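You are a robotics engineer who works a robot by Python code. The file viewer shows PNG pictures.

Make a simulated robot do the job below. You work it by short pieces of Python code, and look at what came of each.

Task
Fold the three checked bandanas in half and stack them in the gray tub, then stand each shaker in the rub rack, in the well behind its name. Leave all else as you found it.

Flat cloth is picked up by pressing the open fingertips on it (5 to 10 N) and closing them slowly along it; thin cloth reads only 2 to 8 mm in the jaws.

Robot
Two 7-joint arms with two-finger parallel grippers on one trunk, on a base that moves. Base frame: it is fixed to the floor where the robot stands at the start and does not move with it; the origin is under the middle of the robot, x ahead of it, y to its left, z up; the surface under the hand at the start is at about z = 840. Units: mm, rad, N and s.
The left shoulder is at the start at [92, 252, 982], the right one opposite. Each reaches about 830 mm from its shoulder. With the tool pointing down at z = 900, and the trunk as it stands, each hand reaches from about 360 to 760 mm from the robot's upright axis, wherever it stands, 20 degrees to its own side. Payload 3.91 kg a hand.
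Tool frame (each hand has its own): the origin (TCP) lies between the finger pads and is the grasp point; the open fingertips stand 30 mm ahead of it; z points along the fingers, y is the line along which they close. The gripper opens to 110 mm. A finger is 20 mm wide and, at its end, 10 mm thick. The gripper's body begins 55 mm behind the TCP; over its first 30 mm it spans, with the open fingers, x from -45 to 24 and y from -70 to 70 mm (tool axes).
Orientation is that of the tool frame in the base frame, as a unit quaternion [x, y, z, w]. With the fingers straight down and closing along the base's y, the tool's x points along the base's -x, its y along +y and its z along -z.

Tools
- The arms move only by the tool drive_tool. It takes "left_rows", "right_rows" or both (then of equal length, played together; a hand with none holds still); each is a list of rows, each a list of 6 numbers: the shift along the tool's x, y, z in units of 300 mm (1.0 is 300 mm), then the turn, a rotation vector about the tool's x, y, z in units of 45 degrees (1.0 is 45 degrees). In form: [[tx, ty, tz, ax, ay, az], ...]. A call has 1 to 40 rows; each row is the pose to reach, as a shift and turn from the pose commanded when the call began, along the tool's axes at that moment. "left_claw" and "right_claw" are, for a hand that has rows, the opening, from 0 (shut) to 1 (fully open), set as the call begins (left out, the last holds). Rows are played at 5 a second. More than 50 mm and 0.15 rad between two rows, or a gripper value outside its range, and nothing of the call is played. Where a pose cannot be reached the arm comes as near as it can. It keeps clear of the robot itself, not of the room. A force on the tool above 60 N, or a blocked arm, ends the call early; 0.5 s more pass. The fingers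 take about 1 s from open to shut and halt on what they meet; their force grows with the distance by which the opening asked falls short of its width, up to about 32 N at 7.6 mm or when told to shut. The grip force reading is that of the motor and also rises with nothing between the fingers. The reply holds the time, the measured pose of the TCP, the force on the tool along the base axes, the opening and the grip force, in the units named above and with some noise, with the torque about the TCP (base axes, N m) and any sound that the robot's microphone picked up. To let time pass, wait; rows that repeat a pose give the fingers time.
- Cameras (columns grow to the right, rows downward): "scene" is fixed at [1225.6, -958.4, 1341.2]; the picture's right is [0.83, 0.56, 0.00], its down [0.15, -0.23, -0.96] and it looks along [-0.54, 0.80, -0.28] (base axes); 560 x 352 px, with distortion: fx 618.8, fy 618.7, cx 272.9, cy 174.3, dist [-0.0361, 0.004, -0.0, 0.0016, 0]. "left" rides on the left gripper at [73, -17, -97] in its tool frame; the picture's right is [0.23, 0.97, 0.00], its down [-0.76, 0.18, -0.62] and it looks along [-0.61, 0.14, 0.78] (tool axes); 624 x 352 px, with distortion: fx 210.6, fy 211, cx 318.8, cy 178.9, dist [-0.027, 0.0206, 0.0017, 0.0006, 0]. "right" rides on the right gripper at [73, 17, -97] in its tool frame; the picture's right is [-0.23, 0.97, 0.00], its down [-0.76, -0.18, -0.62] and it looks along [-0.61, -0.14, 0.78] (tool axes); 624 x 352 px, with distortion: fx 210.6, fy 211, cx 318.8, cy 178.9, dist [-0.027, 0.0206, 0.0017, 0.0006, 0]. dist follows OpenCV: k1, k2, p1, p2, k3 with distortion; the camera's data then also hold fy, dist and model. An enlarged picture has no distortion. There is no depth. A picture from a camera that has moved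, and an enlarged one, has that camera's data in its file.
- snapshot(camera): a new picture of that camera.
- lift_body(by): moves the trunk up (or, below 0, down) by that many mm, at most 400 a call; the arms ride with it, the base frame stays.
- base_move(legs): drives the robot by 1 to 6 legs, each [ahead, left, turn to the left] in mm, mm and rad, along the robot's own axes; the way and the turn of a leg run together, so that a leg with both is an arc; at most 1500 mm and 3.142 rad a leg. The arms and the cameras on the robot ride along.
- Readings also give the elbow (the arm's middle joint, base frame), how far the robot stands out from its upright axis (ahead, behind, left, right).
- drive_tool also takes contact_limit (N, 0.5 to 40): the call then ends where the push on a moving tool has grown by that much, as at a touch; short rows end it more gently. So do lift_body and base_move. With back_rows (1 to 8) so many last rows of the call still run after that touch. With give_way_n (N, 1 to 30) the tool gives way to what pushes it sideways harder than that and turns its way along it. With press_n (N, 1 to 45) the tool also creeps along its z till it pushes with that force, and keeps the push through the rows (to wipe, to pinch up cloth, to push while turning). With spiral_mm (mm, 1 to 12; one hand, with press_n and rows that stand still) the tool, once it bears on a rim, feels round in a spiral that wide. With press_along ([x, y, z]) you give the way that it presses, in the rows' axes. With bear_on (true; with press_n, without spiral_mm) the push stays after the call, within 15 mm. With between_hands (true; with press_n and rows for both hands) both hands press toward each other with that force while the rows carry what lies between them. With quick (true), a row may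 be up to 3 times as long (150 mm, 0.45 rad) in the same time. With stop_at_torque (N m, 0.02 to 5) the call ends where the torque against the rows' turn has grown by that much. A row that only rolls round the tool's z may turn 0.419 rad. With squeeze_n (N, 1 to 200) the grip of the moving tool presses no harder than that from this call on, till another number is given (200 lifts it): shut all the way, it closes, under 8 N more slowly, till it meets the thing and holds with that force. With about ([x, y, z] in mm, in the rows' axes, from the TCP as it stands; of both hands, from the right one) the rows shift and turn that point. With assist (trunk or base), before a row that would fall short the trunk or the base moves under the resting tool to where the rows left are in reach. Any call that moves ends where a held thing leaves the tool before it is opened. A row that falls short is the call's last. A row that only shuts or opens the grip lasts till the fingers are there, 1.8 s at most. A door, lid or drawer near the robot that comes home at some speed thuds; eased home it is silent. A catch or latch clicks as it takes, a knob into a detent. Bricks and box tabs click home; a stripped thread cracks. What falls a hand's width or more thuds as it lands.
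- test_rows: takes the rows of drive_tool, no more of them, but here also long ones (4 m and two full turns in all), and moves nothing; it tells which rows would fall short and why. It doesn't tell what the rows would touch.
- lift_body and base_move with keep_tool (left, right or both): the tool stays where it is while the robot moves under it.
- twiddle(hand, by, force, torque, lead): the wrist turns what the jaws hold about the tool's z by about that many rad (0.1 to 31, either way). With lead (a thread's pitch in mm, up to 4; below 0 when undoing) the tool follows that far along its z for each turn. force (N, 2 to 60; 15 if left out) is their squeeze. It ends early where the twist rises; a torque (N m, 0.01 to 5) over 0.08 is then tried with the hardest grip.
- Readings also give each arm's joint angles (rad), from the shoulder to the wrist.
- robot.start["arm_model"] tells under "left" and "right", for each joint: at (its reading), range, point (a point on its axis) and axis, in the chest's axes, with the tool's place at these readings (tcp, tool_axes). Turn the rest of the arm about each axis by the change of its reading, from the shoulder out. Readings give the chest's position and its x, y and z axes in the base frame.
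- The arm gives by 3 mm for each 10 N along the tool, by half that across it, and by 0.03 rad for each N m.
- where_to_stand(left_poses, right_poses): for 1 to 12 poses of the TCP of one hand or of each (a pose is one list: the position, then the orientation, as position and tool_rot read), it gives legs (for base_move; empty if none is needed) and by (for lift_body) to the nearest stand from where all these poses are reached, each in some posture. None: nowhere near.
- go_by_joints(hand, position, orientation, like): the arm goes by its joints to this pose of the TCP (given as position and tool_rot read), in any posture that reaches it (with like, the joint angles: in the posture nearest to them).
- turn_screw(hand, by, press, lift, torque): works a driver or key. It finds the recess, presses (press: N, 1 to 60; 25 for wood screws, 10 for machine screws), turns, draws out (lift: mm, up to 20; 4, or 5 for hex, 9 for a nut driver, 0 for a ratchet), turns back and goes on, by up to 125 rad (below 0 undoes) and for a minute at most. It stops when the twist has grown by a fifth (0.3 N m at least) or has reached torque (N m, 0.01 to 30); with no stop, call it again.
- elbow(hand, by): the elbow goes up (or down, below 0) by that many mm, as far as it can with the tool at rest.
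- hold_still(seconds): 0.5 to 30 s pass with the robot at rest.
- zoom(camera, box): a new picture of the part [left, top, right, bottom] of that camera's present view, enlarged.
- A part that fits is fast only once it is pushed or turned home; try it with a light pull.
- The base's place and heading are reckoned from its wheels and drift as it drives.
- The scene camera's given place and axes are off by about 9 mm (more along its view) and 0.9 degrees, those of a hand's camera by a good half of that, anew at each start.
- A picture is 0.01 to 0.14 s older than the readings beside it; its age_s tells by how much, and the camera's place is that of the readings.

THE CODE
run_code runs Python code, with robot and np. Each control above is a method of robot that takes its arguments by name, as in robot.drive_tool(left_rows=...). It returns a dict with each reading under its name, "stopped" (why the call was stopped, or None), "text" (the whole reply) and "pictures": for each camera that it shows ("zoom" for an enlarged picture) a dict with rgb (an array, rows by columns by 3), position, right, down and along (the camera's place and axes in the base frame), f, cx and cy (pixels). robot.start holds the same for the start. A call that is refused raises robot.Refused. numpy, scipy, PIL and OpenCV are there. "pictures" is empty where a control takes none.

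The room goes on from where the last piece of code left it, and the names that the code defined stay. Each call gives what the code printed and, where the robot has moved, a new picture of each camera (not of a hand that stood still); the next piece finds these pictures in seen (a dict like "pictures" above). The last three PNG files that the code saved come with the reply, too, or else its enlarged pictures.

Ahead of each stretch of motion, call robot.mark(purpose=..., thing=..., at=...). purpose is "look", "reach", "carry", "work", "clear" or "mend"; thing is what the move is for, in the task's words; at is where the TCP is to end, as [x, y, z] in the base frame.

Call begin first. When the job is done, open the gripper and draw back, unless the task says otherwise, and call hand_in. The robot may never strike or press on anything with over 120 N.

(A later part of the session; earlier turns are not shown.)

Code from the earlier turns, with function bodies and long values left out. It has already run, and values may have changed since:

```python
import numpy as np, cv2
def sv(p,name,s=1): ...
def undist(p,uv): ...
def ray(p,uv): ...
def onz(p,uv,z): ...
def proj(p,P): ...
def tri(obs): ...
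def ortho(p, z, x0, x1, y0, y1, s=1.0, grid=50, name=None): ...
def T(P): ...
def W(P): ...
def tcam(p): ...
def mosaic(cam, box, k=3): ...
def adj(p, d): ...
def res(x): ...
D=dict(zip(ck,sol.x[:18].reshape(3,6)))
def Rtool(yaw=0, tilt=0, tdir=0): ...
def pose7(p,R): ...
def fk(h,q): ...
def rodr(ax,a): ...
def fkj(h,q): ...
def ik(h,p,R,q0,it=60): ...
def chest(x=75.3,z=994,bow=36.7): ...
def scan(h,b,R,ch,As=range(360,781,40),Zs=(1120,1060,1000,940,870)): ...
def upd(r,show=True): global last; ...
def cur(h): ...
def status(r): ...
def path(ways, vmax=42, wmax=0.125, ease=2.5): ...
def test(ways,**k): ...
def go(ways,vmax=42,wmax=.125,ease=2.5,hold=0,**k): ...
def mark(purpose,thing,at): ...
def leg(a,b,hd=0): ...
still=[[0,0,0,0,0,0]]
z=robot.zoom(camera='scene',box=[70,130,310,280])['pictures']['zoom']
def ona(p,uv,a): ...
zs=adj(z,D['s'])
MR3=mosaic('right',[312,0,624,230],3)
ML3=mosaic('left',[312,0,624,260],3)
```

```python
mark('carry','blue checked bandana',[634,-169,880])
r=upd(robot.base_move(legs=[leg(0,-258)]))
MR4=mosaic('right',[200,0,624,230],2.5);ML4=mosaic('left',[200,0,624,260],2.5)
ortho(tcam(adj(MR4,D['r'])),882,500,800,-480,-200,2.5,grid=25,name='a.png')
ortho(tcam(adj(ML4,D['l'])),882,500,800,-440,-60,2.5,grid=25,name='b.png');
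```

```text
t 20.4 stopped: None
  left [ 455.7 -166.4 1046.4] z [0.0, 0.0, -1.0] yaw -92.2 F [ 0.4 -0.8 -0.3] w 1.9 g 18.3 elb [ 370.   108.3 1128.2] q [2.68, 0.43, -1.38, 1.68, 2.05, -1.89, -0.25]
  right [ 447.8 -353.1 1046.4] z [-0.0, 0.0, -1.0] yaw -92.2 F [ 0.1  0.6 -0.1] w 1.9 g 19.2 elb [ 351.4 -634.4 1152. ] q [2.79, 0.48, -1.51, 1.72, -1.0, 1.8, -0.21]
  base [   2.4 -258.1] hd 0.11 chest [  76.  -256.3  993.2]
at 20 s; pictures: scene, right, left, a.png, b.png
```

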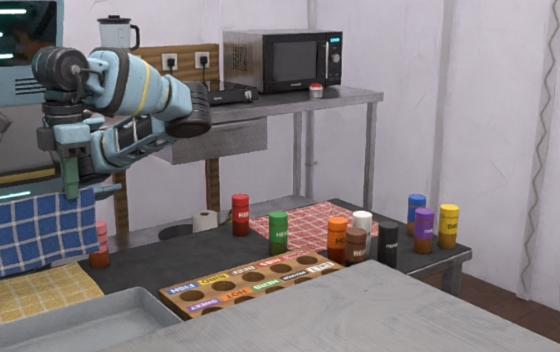

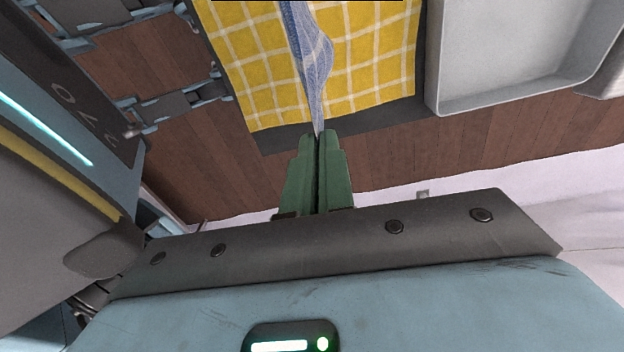

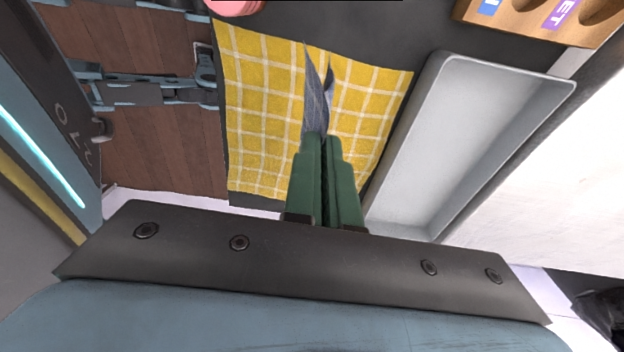

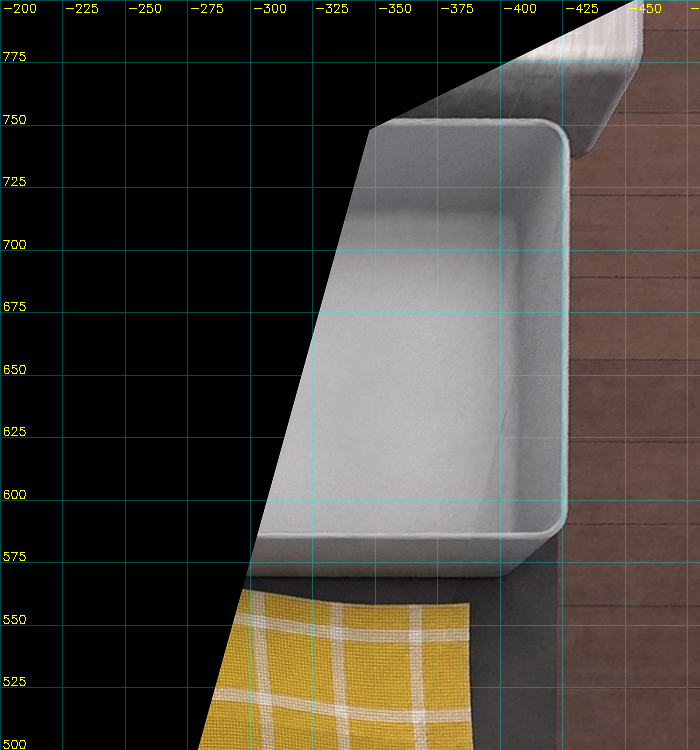

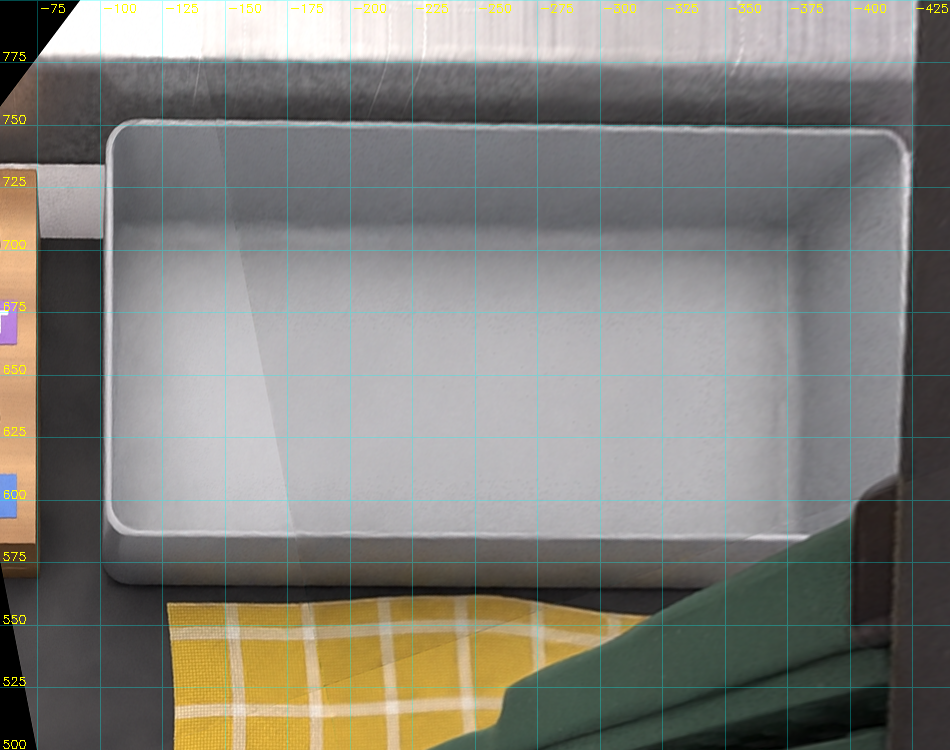

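```python
def tipway(pts,bl,br,yaw=-90):
    w={'left':[],'right':[]}
    for a,z,tl in pts:
        R=Rtool(yaw,tl)
        for h,b in (('left',bl),('right',br)): w[h].append((np.array([a,b,z])-30*R[:,2],R))
    return w
BL,BR=-171,-357.6
w1=tipway([(600,1020,12),(700,1008,21),(735,965,22)],BL,BR)
rows=test(w1,vmax=32)
```

```text
12 rows: every row is in reach
at 20 s; pictures: scene
```

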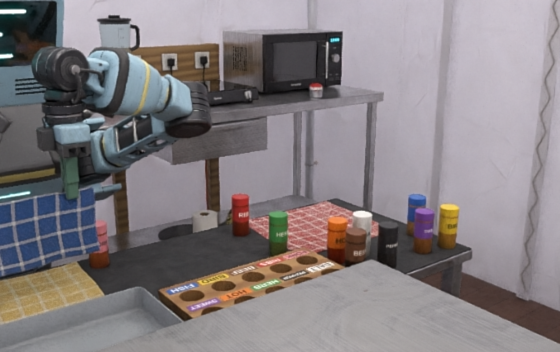

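```python
r=go(w1,vmax=30,ease=3)
z=robot.zoom(camera='scene',box=[0,190,256,351])['pictures']['zoom'];sv(z,'a.png',2)
```

```text
t 23.4 stopped: None
  left [ 723.9 -173.2  992.8] z [0.38, 0.0, -0.93] yaw -90.0 F [-0.1 -2.6 -0.3] w 1.9 g 18.7 elb [ 409.1   -3.1 1087.1] q [2.53, 0.1, -1.57, 0.78, 1.52, -1.52, -0.89]
  right [ 724.3 -358.5  993. ] z [0.37, 0.0, -0.93] yaw -89.7 F [0.2 2.  0.1] w 1.9 g 19.3 elb [ 406.1 -527.4 1093.9] q [2.56, 0.15, -1.64, 0.82, -1.54, 1.5, -0.9]
  base [   2.4 -258.4] hd 0.11 chest [  76.1 -257.3  993. ]
  > left joints allow a turn about the tool's z of: [2.094, -3.84]
  > right joints allow a turn about the tool's z of: [3.84, -2.094]
at 24 s; pictures: scene, right, left, a.png
```

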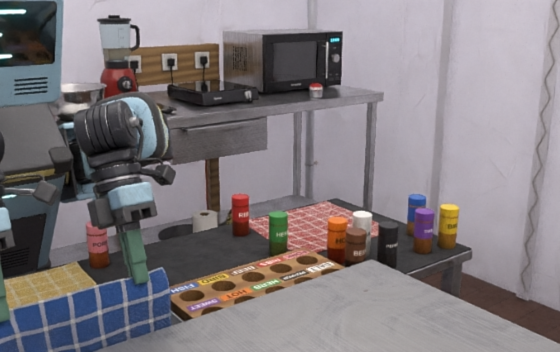

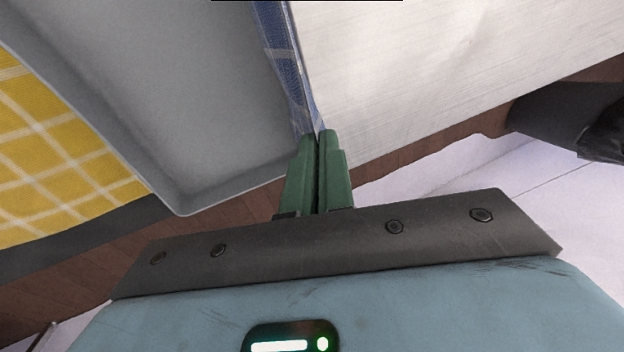

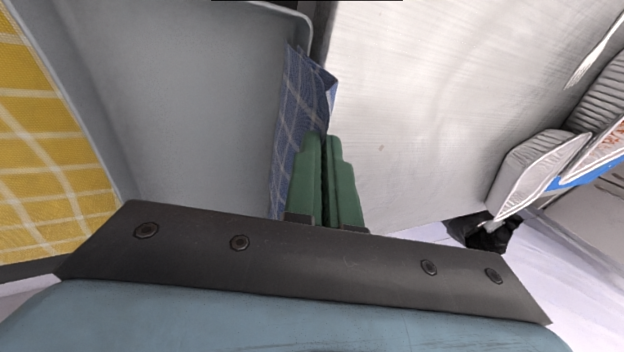

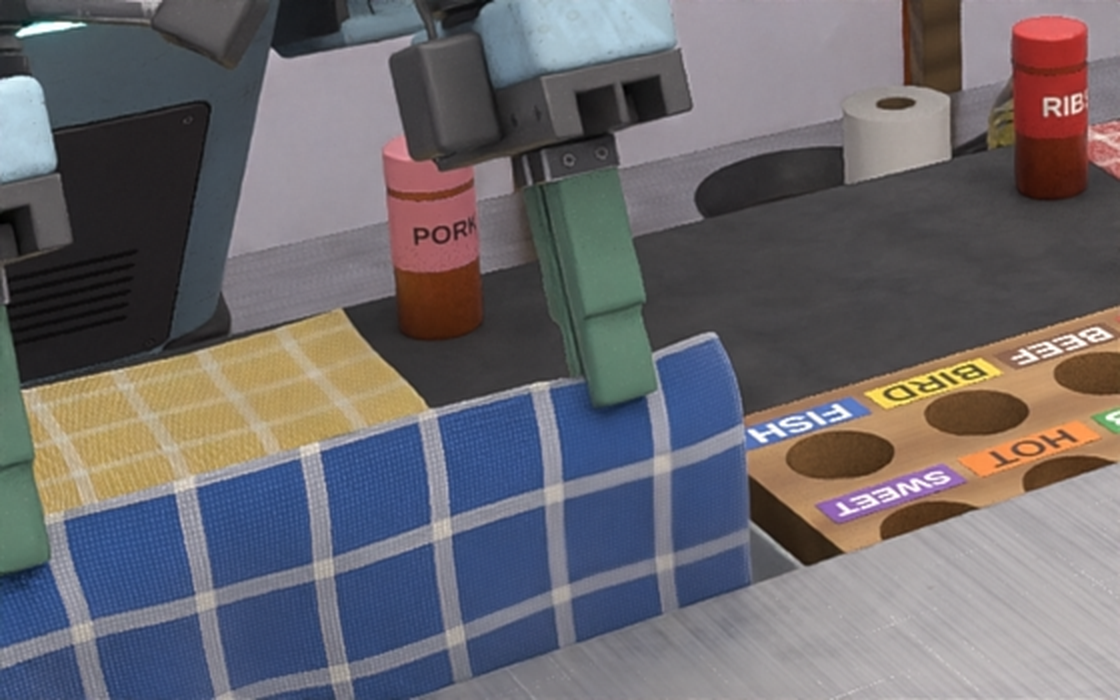

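```python
a=robot.zoom(camera='left',box=[220,0,420,130])['pictures']['zoom'];sv(a,'a.png',1.6)
b=robot.zoom(camera='right',box=[180,0,440,190])['pictures']['zoom'];sv(b,'b.png',1.6)
```

```text
at 24 s; pictures: a.png, b.png
```

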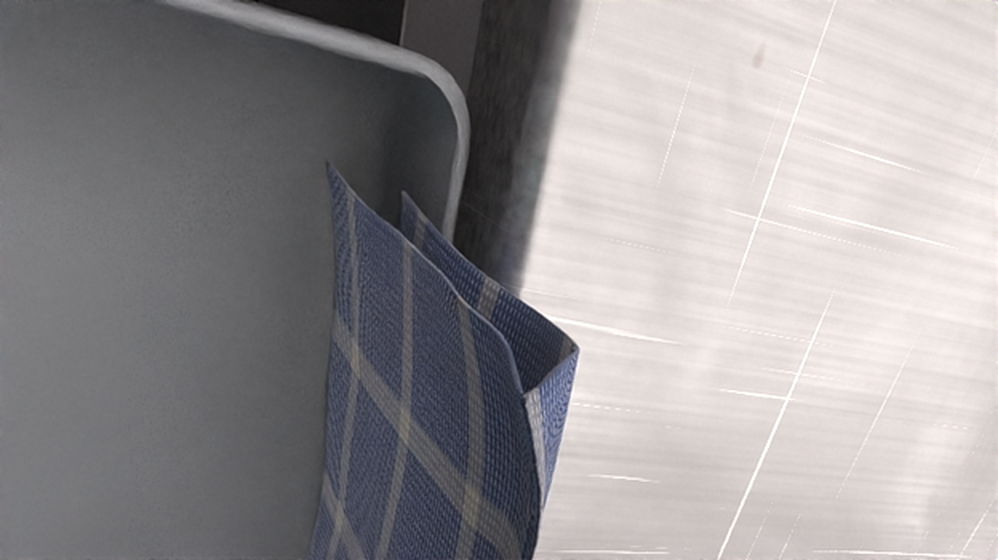

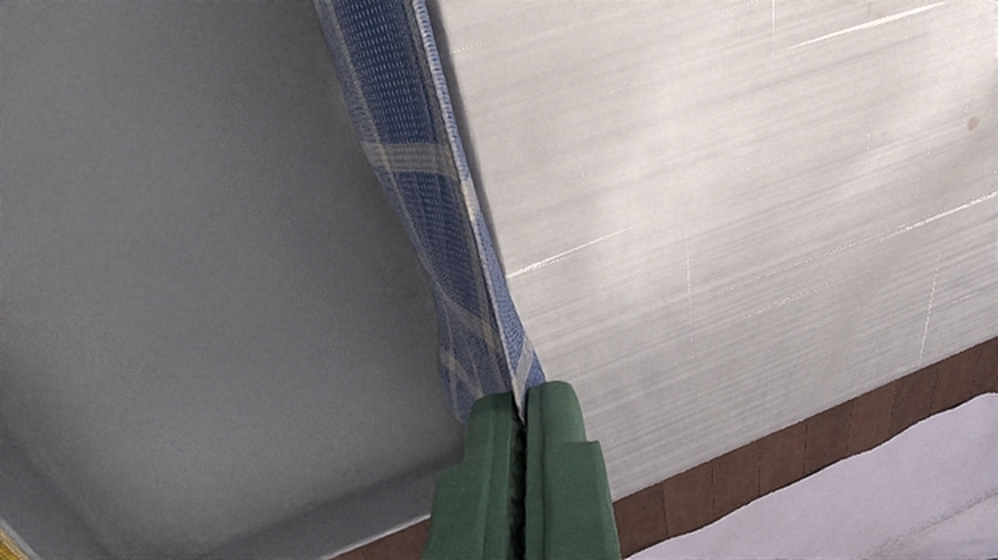

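```python
w2=tipway([(716,951,22),(698,939,23),(681,925,24),(664,908,25),(649,889,25),(639,870,25),(634,856,25)],BL,BR)
r=go(w2,vmax=14,ease=2)
z=robot.zoom(camera='scene',box=[0,220,210,352])['pictures']['zoom'];sv(z,'a.png',2)
```

```text
t 27.2 stopped: None
  left [ 621.1 -170.3  883.2] z [0.42, 0.0, -0.91] yaw -90.1 F [-0.1 -1.4  0. ] w 1.9 g 19.0 elb [ 400.6  105.2 1046.1] q [2.42, 0.42, -1.64, 1.63, 1.35, -1.42, -0.35]
  right [ 621.1 -356.5  883.3] z [0.42, 0.0, -0.91] yaw -90.3 F [0.1 1.6 0. ] w 1.9 g 19.2 elb [ 392.4 -627.7 1069. ] q [2.51, 0.45, -1.76, 1.65, -1.71, 1.34, -0.34]
  base [   2.4 -258.4] hd 0.11 chest [  76.1 -257.2  993.5]
  > left joints allow a turn about the tool's z of: [2.618, -3.665]
  > right joints allow a turn about the tool's z of: [3.316, -2.618]
at 27 s; pictures: scene, right, left, a.png
```

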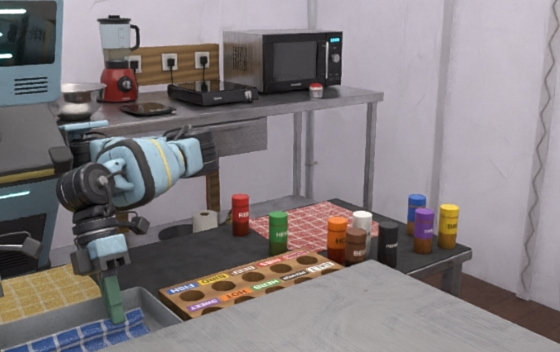

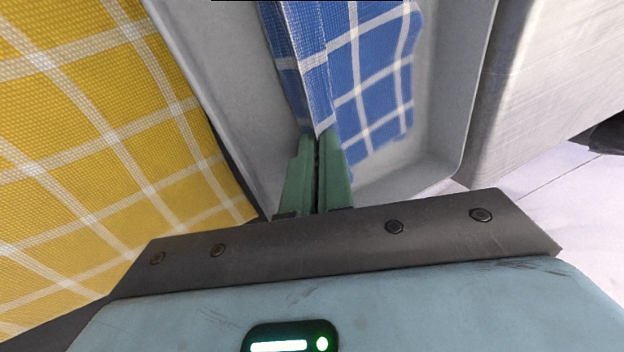

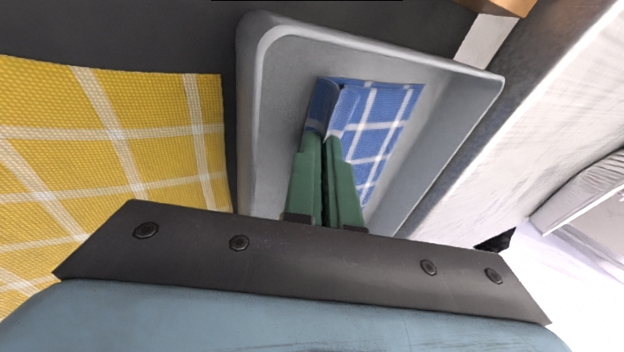

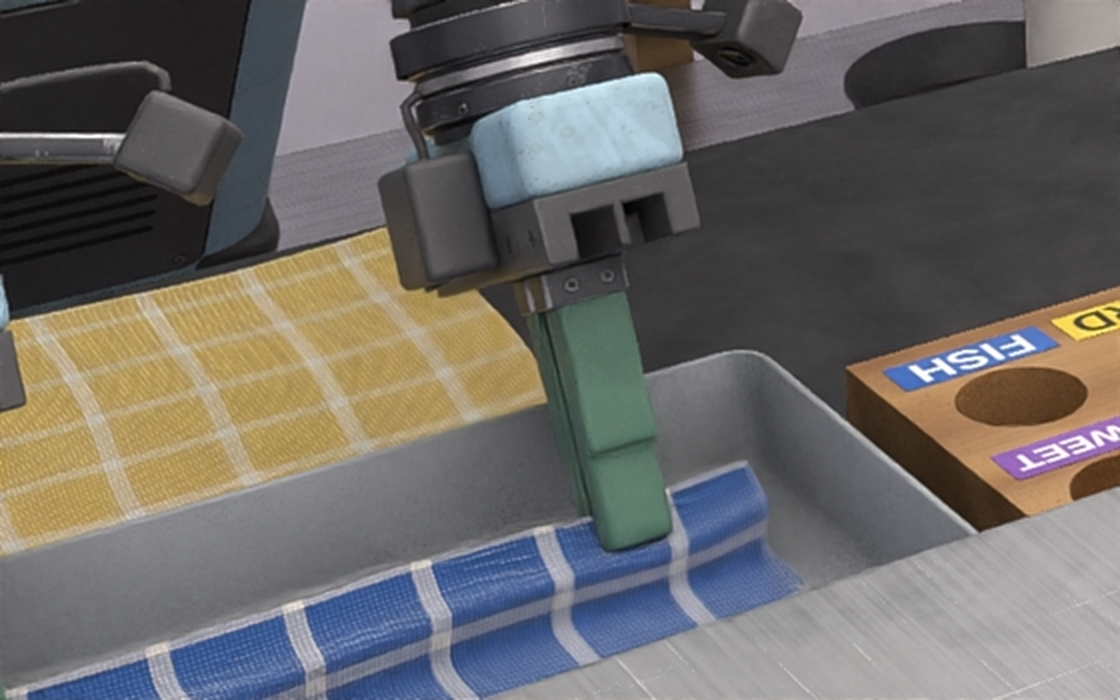

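```python
a=mosaic('left',[220,0,520,230],3);b=mosaic('right',[220,0,520,230],3)
sv(b,'c.png')
ortho(tcam(adj(a,D['l'])),844,560,780,-300,-80,3.5,grid=25,name='a.png')
ortho(tcam(adj(b,D['r'])),844,560,780,-460,-240,3.5,grid=25,name='b.png');
```

```text
at 27 s; pictures: c.png, a.png, b.png
```

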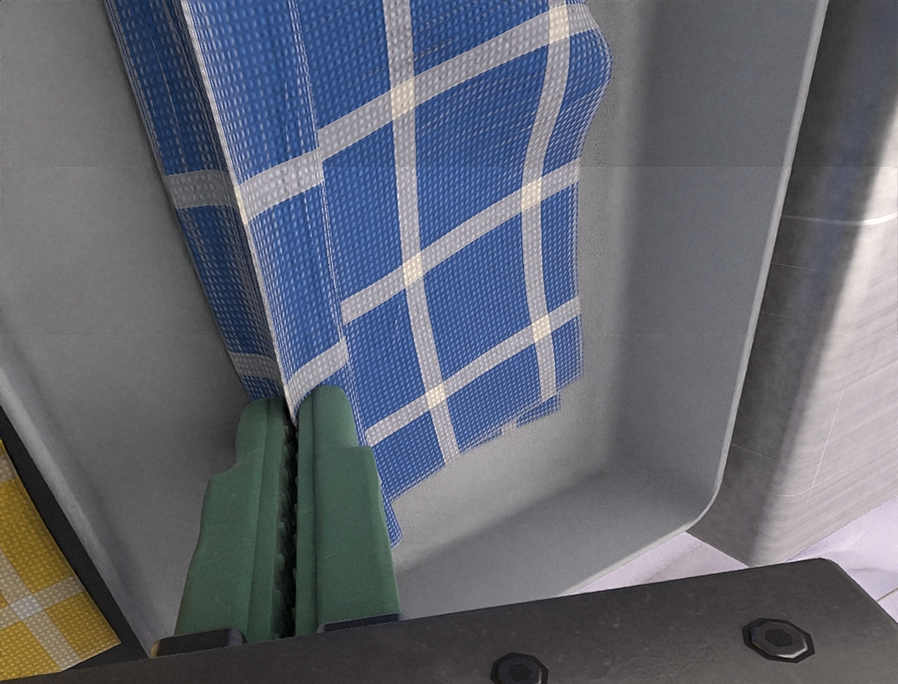

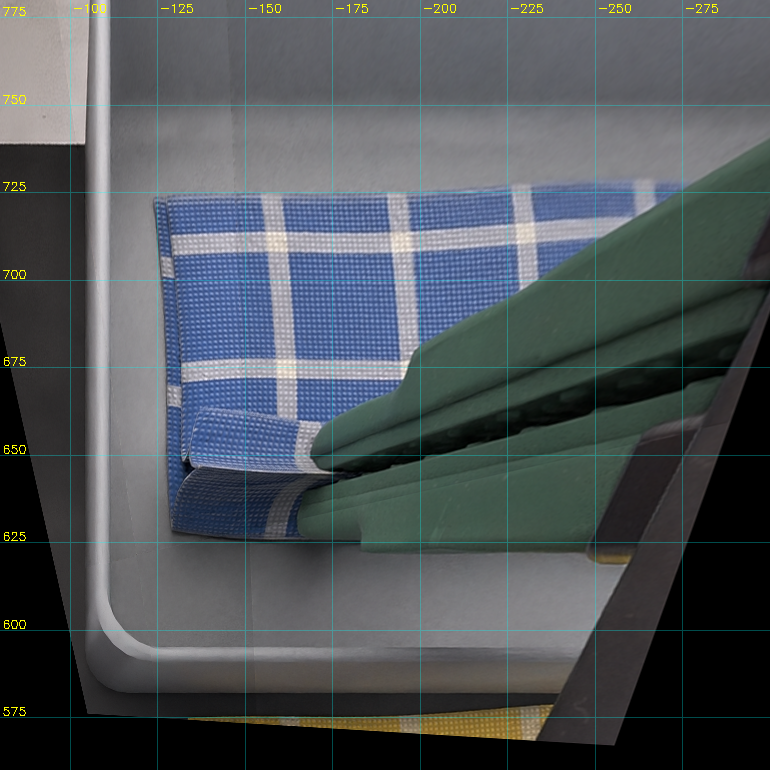

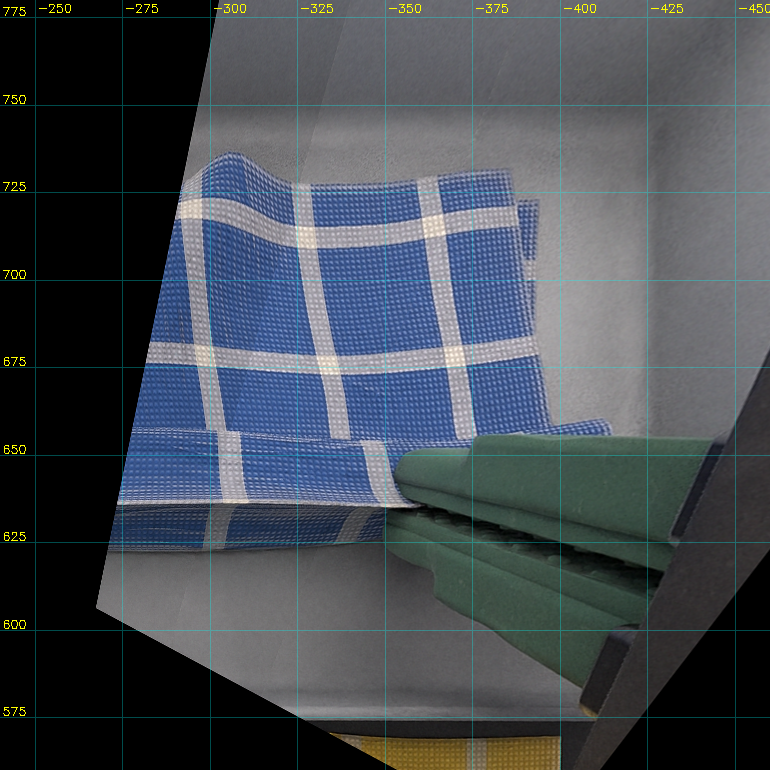

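```python
r=go(tipway([(621,867,25)],BL,BR),vmax=10,ease=1)
mark('clear','blue checked bandana',[575,BL,965])
rows=path(tipway([(619,880,25),(604,915,24),(585,945,20)],BL,BR),vmax=22,ease=2)
for k in rows: rows[k]=still*3+rows[k]
r=upd(robot.drive_tool(**rows,left_claw=13/110,right_claw=13/110))
z=robot.zoom(camera='scene',box=[0,220,210,352])['pictures']['zoom'];sv(z,'c.png',2)
a=mosaic('left',[220,0,560,230],3);b=mosaic('right',[220,0,560,230],3)
ortho(tcam(adj(a,D['l'])),845,560,780,-340,-80,3.2,grid=25,name='a.png')
ortho(tcam(adj(b,D['r'])),845,560,780,-460,-240,3.2,grid=25,name='b.png');
```

```text
t 28.1 stopped: None
  left [ 607.8 -170.5  894.4] z [0.42, -0.0, -0.91] yaw -90.0 F [-0.1 -3.6 -0.4] w 1.9 g 18.2 elb [ 397.1  109.4 1052. ] q [2.44, 0.44, -1.62, 1.67, 1.37, -1.45, -0.32]
  right [ 608.  -357.8  894. ] z [0.43, -0.0, -0.9] yaw -90.4 F [0.  3.3 0. ] w 1.9 g 19.8 elb [ 388.2 -633.5 1075.8] q [2.54, 0.47, -1.75, 1.7, -1.71, 1.36, -0.31]
  base [   2.4 -258.4] hd 0.11 chest [  76.  -257.2  993.5]
  > left joints allow a turn about the tool's z of: [2.618, -3.316]
  > right joints allow a turn about the tool's z of: [3.316, -2.618]
t 30.6 stopped: None
  left [ 574.8 -171.3  974.1] z [0.34, 0.0, -0.94] yaw -89.7 F [ 0.1 -0.4 -0.2] w 13.0 g 0.0 elb [ 386.4  104.4 1095. ] q [2.58, 0.42, -1.54, 1.63, 1.59, -1.61, -0.36]
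  right [ 574.5 -357.3  973.3] z [0.35, -0.0, -0.94] yaw -89.6 F [ 0.4  0.1 -0.1] w 13.0 g 0.0 elb [ 373.9 -631.9 1115. ] q [2.66, 0.47, -1.66, 1.67, -1.49, 1.52, -0.38]
  base [   2.4 -258.4] hd 0.11 chest [  76.  -257.2  994. ]
  > left joints allow a turn about the tool's z of: [2.618, -3.316]
  > right joints allow a turn about the tool's z of: [3.316, -2.618]
at 31 s; pictures: scene, right, left, c.png, a.png, b.png
```

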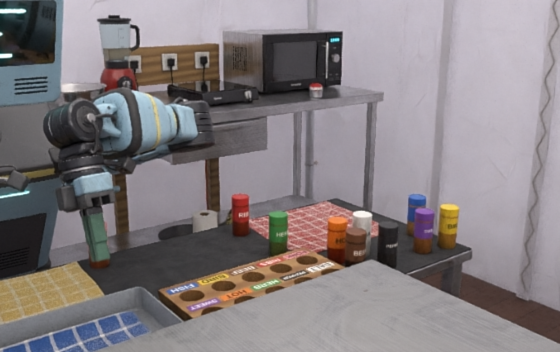

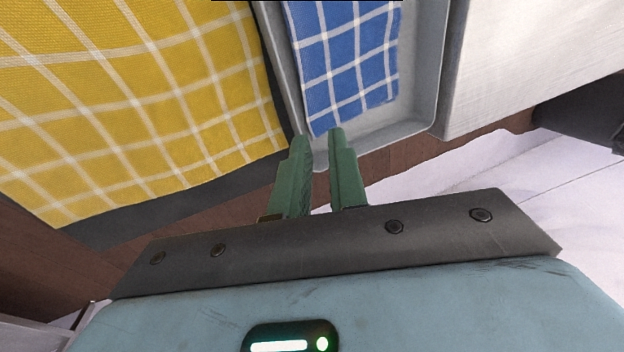

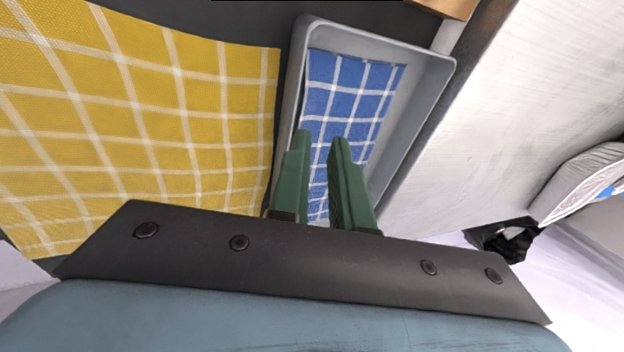

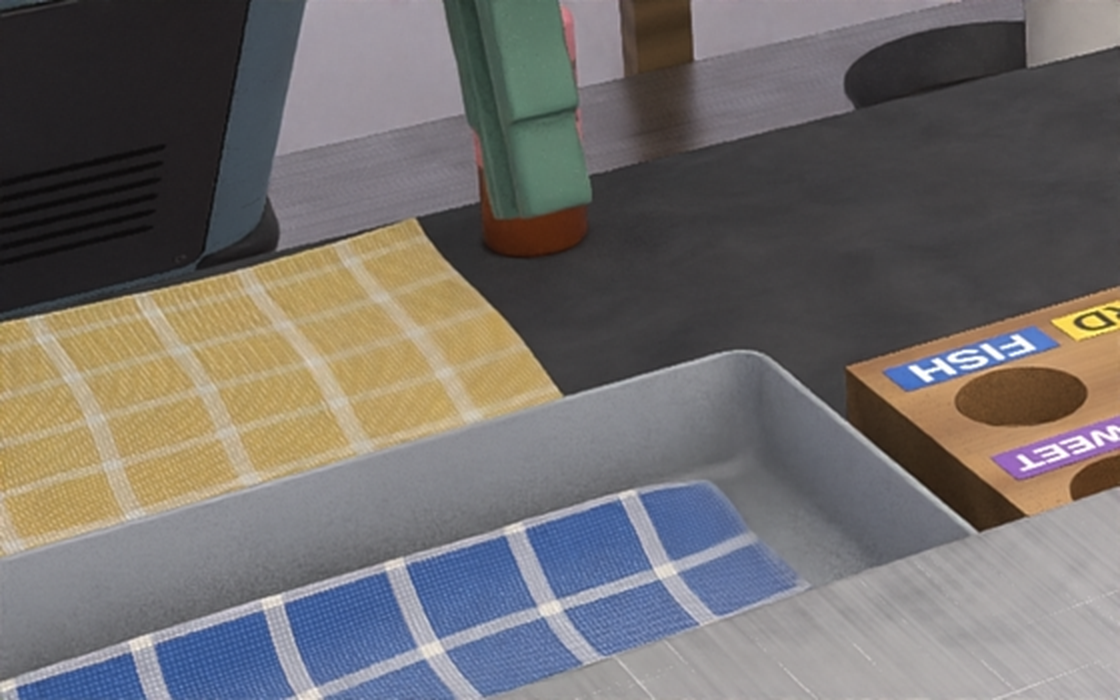

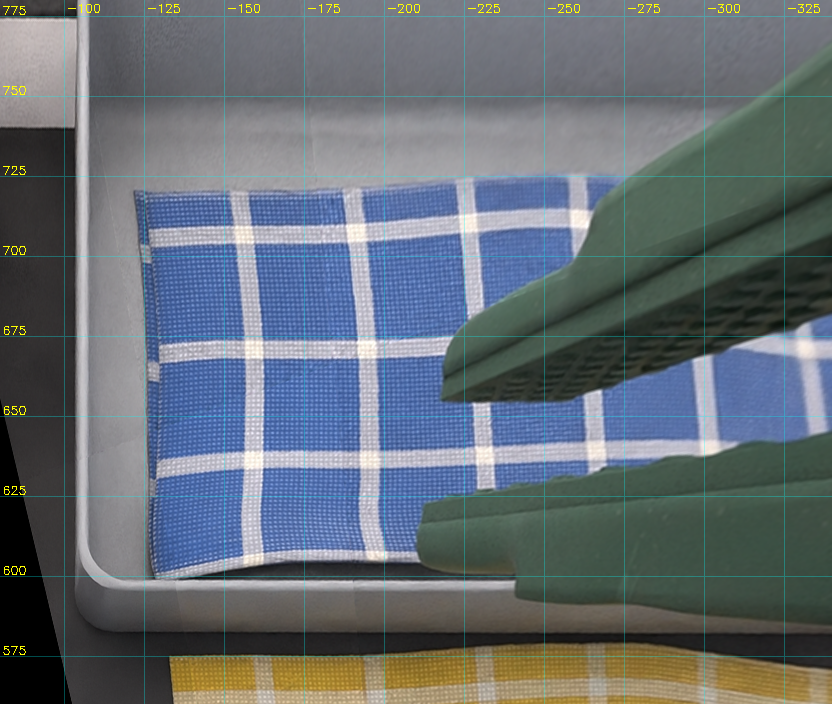

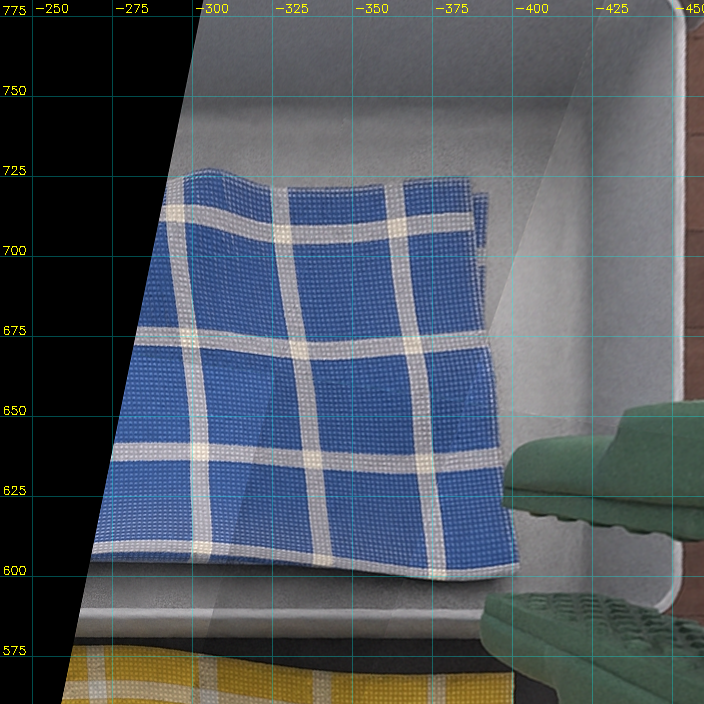

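```python
a=mosaic('left',[0,0,340,270],2.5);b=mosaic('right',[0,0,340,270],2.5)
ortho(tcam(adj(a,D['l'])),842,290,610,-340,-60,2.6,grid=25,name='a.png')
ortho(tcam(adj(b,D['r'])),842,290,610,-460,-180,2.6,grid=25,name='b.png')
ortho(tcam(adj(ML4,D['l'])),842,290,610,-420,-60,2.6,grid=25,name='c.png');
```

```text
at 31 s; pictures: a.png, b.png, c.png
```

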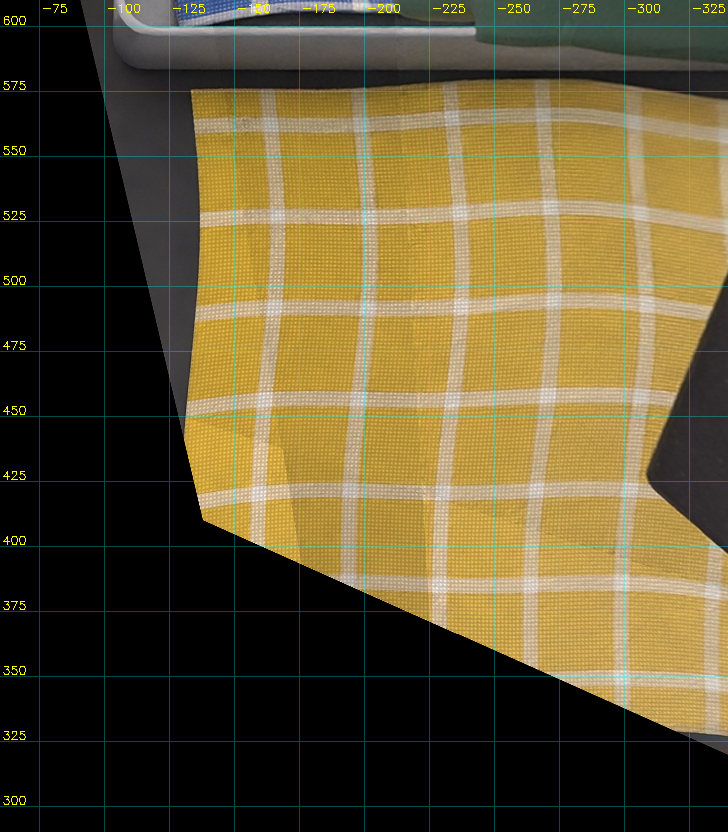

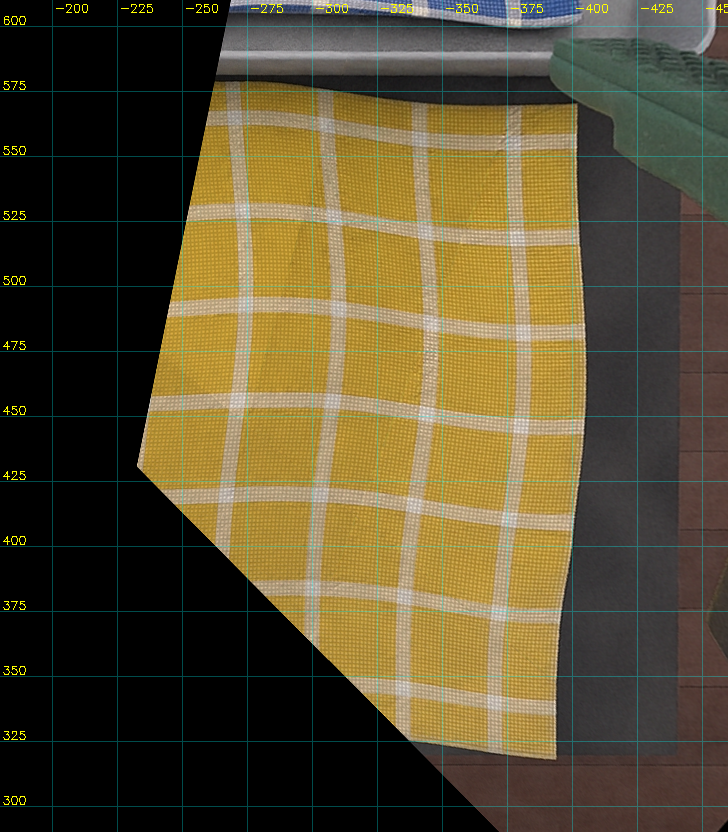

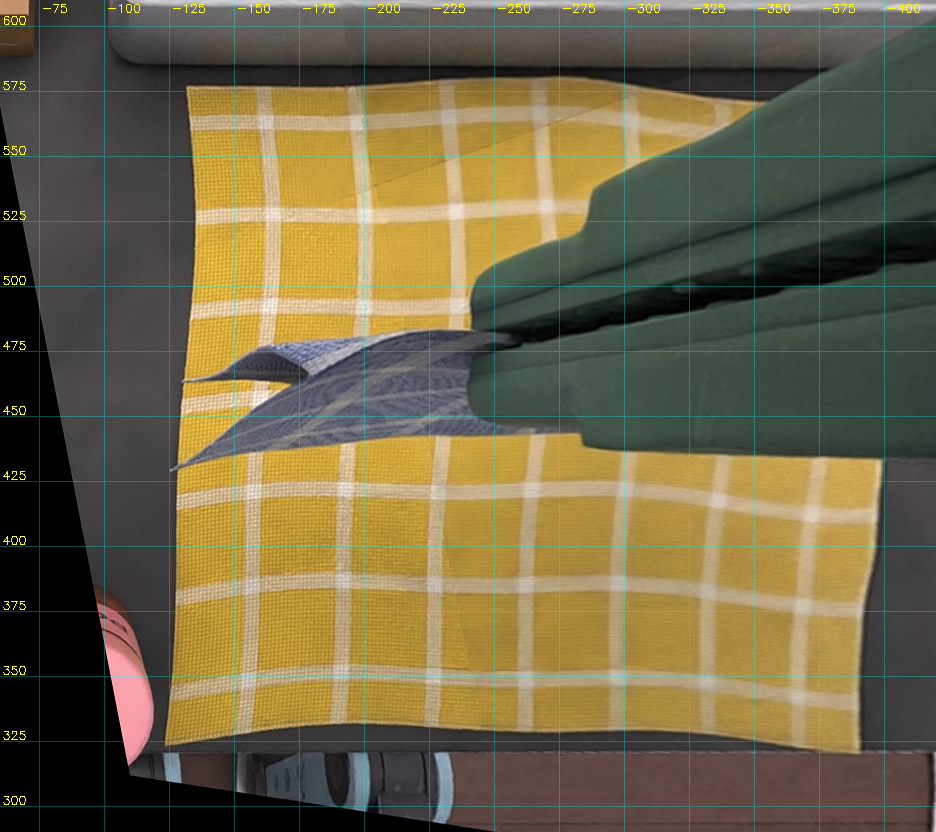

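```python
def pinch(name,pl,pr,via):
    R=Rtool(-92)
    w={'left':via['left']+[([pl[0]+2,pl[1],905],R),([pl[0],pl[1],876],R)],'right':via['right']+[([pr[0]+2,pr[1],905],R),([pr[0],pr[1],876],R)]}
    mark('reach',name,[pl[0],pl[1],870])
    r=go(w,vmax=32,ease=3,left_claw=50/110,right_claw=50/110)
    if r['stopped']: return r
    mark('work',name,[pl[0],pl[1],870])
    r=upd(robot.drive_tool(left_rows=still*4,right_rows=still*4,press_n=7),False)
    print(cur('left')[0],cur('right')[0],r['left_wrist_force'],r['right_wrist_force'])
    return upd(robot.drive_tool(left_rows=still*5,right_rows=still*5,press_n=7,left_claw=0,right_claw=0,squeeze_n=7.5))
r=pinch('yellow checked bandana',(453,-175),(446,-361),{'left':[([495,-174,955],Rtool(-91,7))],'right':[([490,-360,955],Rtool(-91,7))]})
z=robot.zoom(camera='scene',box=[0,220,210,352])['pictures']['zoom'];sv(z,'c.png',2)
```

```text
t 32.8 stopped: None
  left [ 453.3 -174.6  875.8] z [-0.0, 0.0, -1.0] yaw -92.0 F [ 0.4 -0.4 -0.2] w 49.9 g 0.1 elb [ 391.3  126.4 1047.1] q [2.43, 0.49, -1.55, 1.95, 1.8, -1.61, -0.14]
  right [ 445.8 -361.5  876.3] z [-0.01, -0.0, -1.0] yaw -92.1 F [0.2 0.2 0.3] w 49.9 g 0.0 elb [ 374.5 -661.4 1074.7] q [2.55, 0.56, -1.68, 2.01, -1.28, 1.52, -0.11]
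  base [   2.4 -258.4] hd 0.11 chest [  76.4 -257.2  992.4]
  > left joints allow a turn about the tool's z of: [2.793, -3.316]
  > right joints allow a turn about the tool's z of: [3.142, -2.967]
[ 453.1 -174.6  870.3] [ 446.  -360.9  870. ] [1.4, -0.1, 8.3] [0.2, -1.6, 10.6]
t 38.8 stopped: None
  left [ 453.4 -174.8  870.3] z [-0.0, 0.0, -1.0] yaw -92.0 F [0.8 0.1 5.7] w 1.9 g 12.9 elb [ 392.3  126.7 1042.1] q [2.41, 0.49, -1.55, 1.96, 1.78, -1.61, -0.14]
  right [ 445.9 -360.7  870. ] z [-0.0, 0.0, -1.0] yaw -92.0 F [ 0.  -0.9  7.5] w 1.9 g 19.3 elb [ 376.9 -661.6 1070.9] q [2.53, 0.56, -1.68, 2.02, -1.3, 1.51, -0.1]
  base [   2.4 -258.4] hd 0.11 chest [  75.8 -257.1  992.1]
  > left joints allow a turn about the tool's z of: [2.793, -3.316]
  > right joints allow a turn about the tool's z of: [3.142, -2.967]
at 39 s; pictures: scene, right, left, c.png
```

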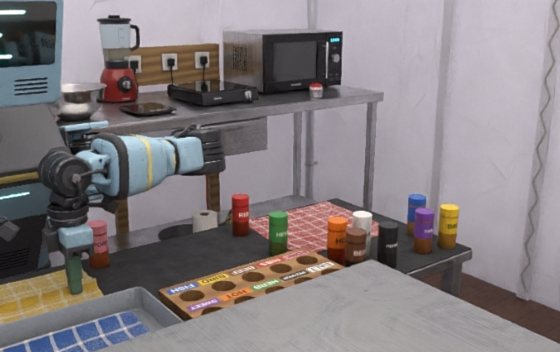

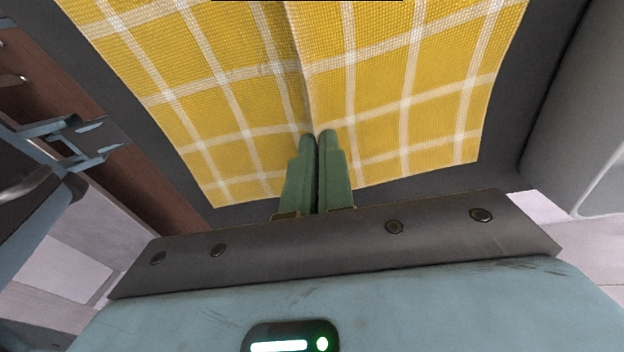

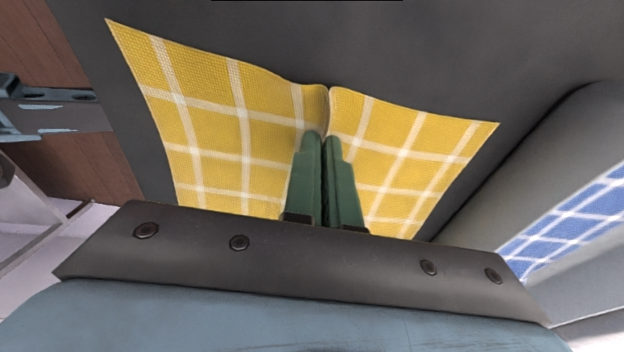

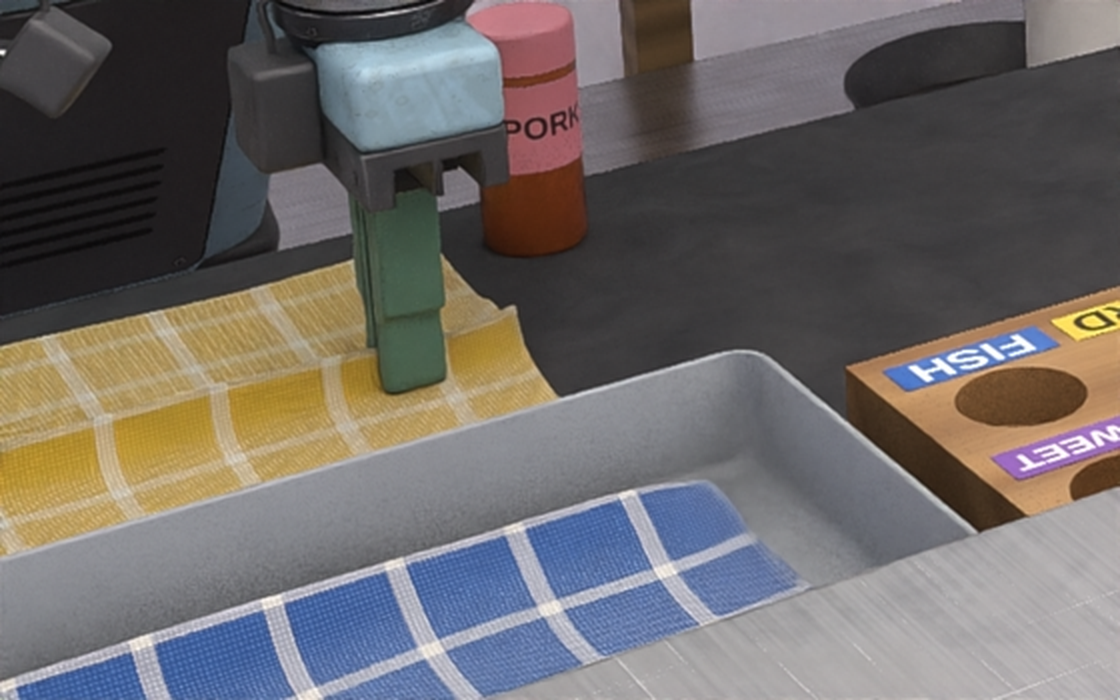

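```python
mark('carry','yellow checked bandana',[608,BL,896])
pl,pr=cur('left')[0],cur('right')[0];BR=BL-np.linalg.norm((pl-pr)[:2])
R=Rtool(-92)
w=tipway([(520,1018,5),(610,1020,13),(700,1008,21),(735,968,22)],BL,BR)
w['left']=[([pl[0],pl[1],950],R),([pl[0]+8,pl[1],1015],R)]+w['left'];w['right']=[([pr[0],pr[1],950],R),([pr[0]+8,pr[1],1015],R)]+w['right']
test(w,vmax=27,ease=3)
r=go(w,vmax=27,ease=3,left_claw=0,right_claw=0,squeeze_n=20)
a=robot.zoom(camera='left',box=[220,0,420,130])['pictures']['zoom'];sv(a,'a.png',1.4)
b=robot.zoom(camera='right',box=[180,0,440,190])['pictures']['zoom'];sv(b,'b.png',1.4)
```

```text
20 rows: every row is in reach
t 43.3 stopped: None
  left [ 724.2 -171.3  992.6] z [0.37, 0.0, -0.93] yaw -90.1 F [ 0.3 -3.2 -0.3] w 1.9 g 19.3 elb [ 409.5   -1.8 1085.8] q [2.53, 0.1, -1.55, 0.78, 1.52, -1.53, -0.89]
  right [ 724.3 -356.5  992. ] z [0.37, -0.0, -0.93] yaw -89.7 F [0.1 2.8 0.2] w 1.9 g 18.5 elb [ 406.7 -526.2 1093. ] q [2.56, 0.14, -1.64, 0.83, -1.55, 1.5, -0.89]
  base [   2.4 -258.4] hd 0.11 chest [  75.9 -257.2  993.5]
  > left joints allow a turn about the tool's z of: [2.094, -3.84]
  > right joints allow a turn about the tool's z of: [3.84, -2.094]
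at 44 s; pictures: scene, right, left, a.png, b.png
```

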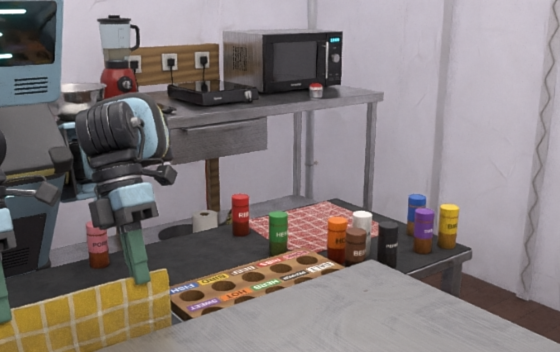

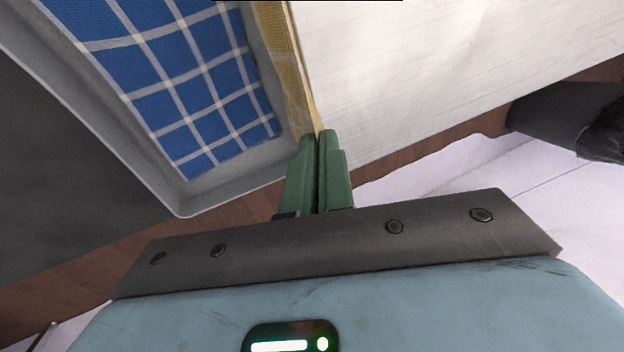

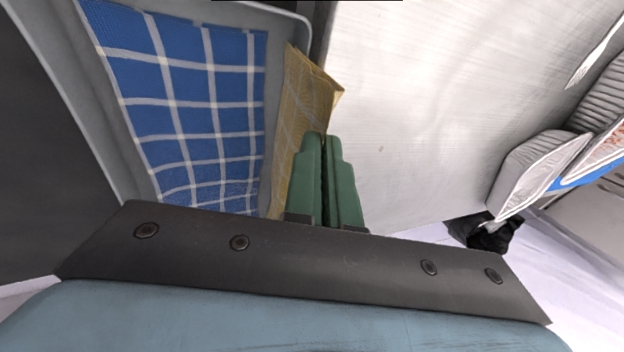

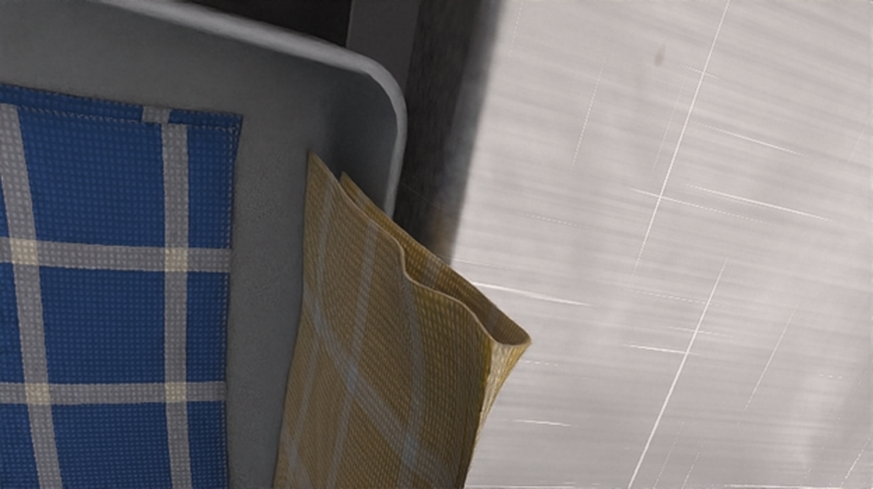

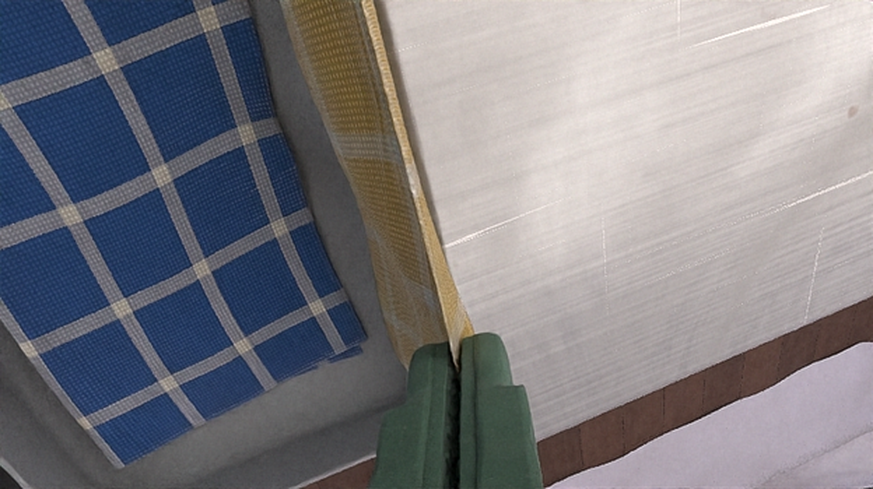

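```python
def lay(name,dz,BL,BR):
    w2=tipway([(716,951+dz/2,22),(698,940+dz/2,23),(679,926+dz/2,24),(660,909+dz,25),(643,890+dz,25),(630,875+dz,25),(621,867+dz,25)],BL,BR)
    return go(w2,vmax=14,ease=2)
r=lay('yellow',2,BL-.5,BR+.5)
a=mosaic('left',[220,0,520,230],3);b=mosaic('right',[220,0,520,230],3)
ortho(tcam(adj(a,D['l'])),848,560,780,-300,-80,3.2,grid=25,name='a.png')
ortho(tcam(adj(b,D['r'])),848,560,780,-460,-240,3.2,grid=25,name='b.png');
```

```text
t 46.7 stopped: None
  left [ 607.7 -171.3  896.3] z [0.42, -0.0, -0.91] yaw -90.0 F [-0.  -1.2 -0.5] w 1.9 g 19.6 elb [ 397.4  108.7 1052. ] q [2.44, 0.44, -1.62, 1.67, 1.38, -1.46, -0.33]
  right [ 608.9 -356.6  896.7] z [0.42, 0.0, -0.91] yaw -90.1 F [0.2 0.5 0.1] w 1.9 g 19.0 elb [ 388.6 -631.2 1076. ] q [2.54, 0.46, -1.74, 1.69, -1.69, 1.37, -0.33]
  base [   2.4 -258.4] hd 0.11 chest [  75.9 -257.2  993.6]
  > left joints allow a turn about the tool's z of: [2.618, -3.316]
  > right joints allow a turn about the tool's z of: [3.316, -2.618]
at 47 s; pictures: scene, right, left, a.png, b.png
```

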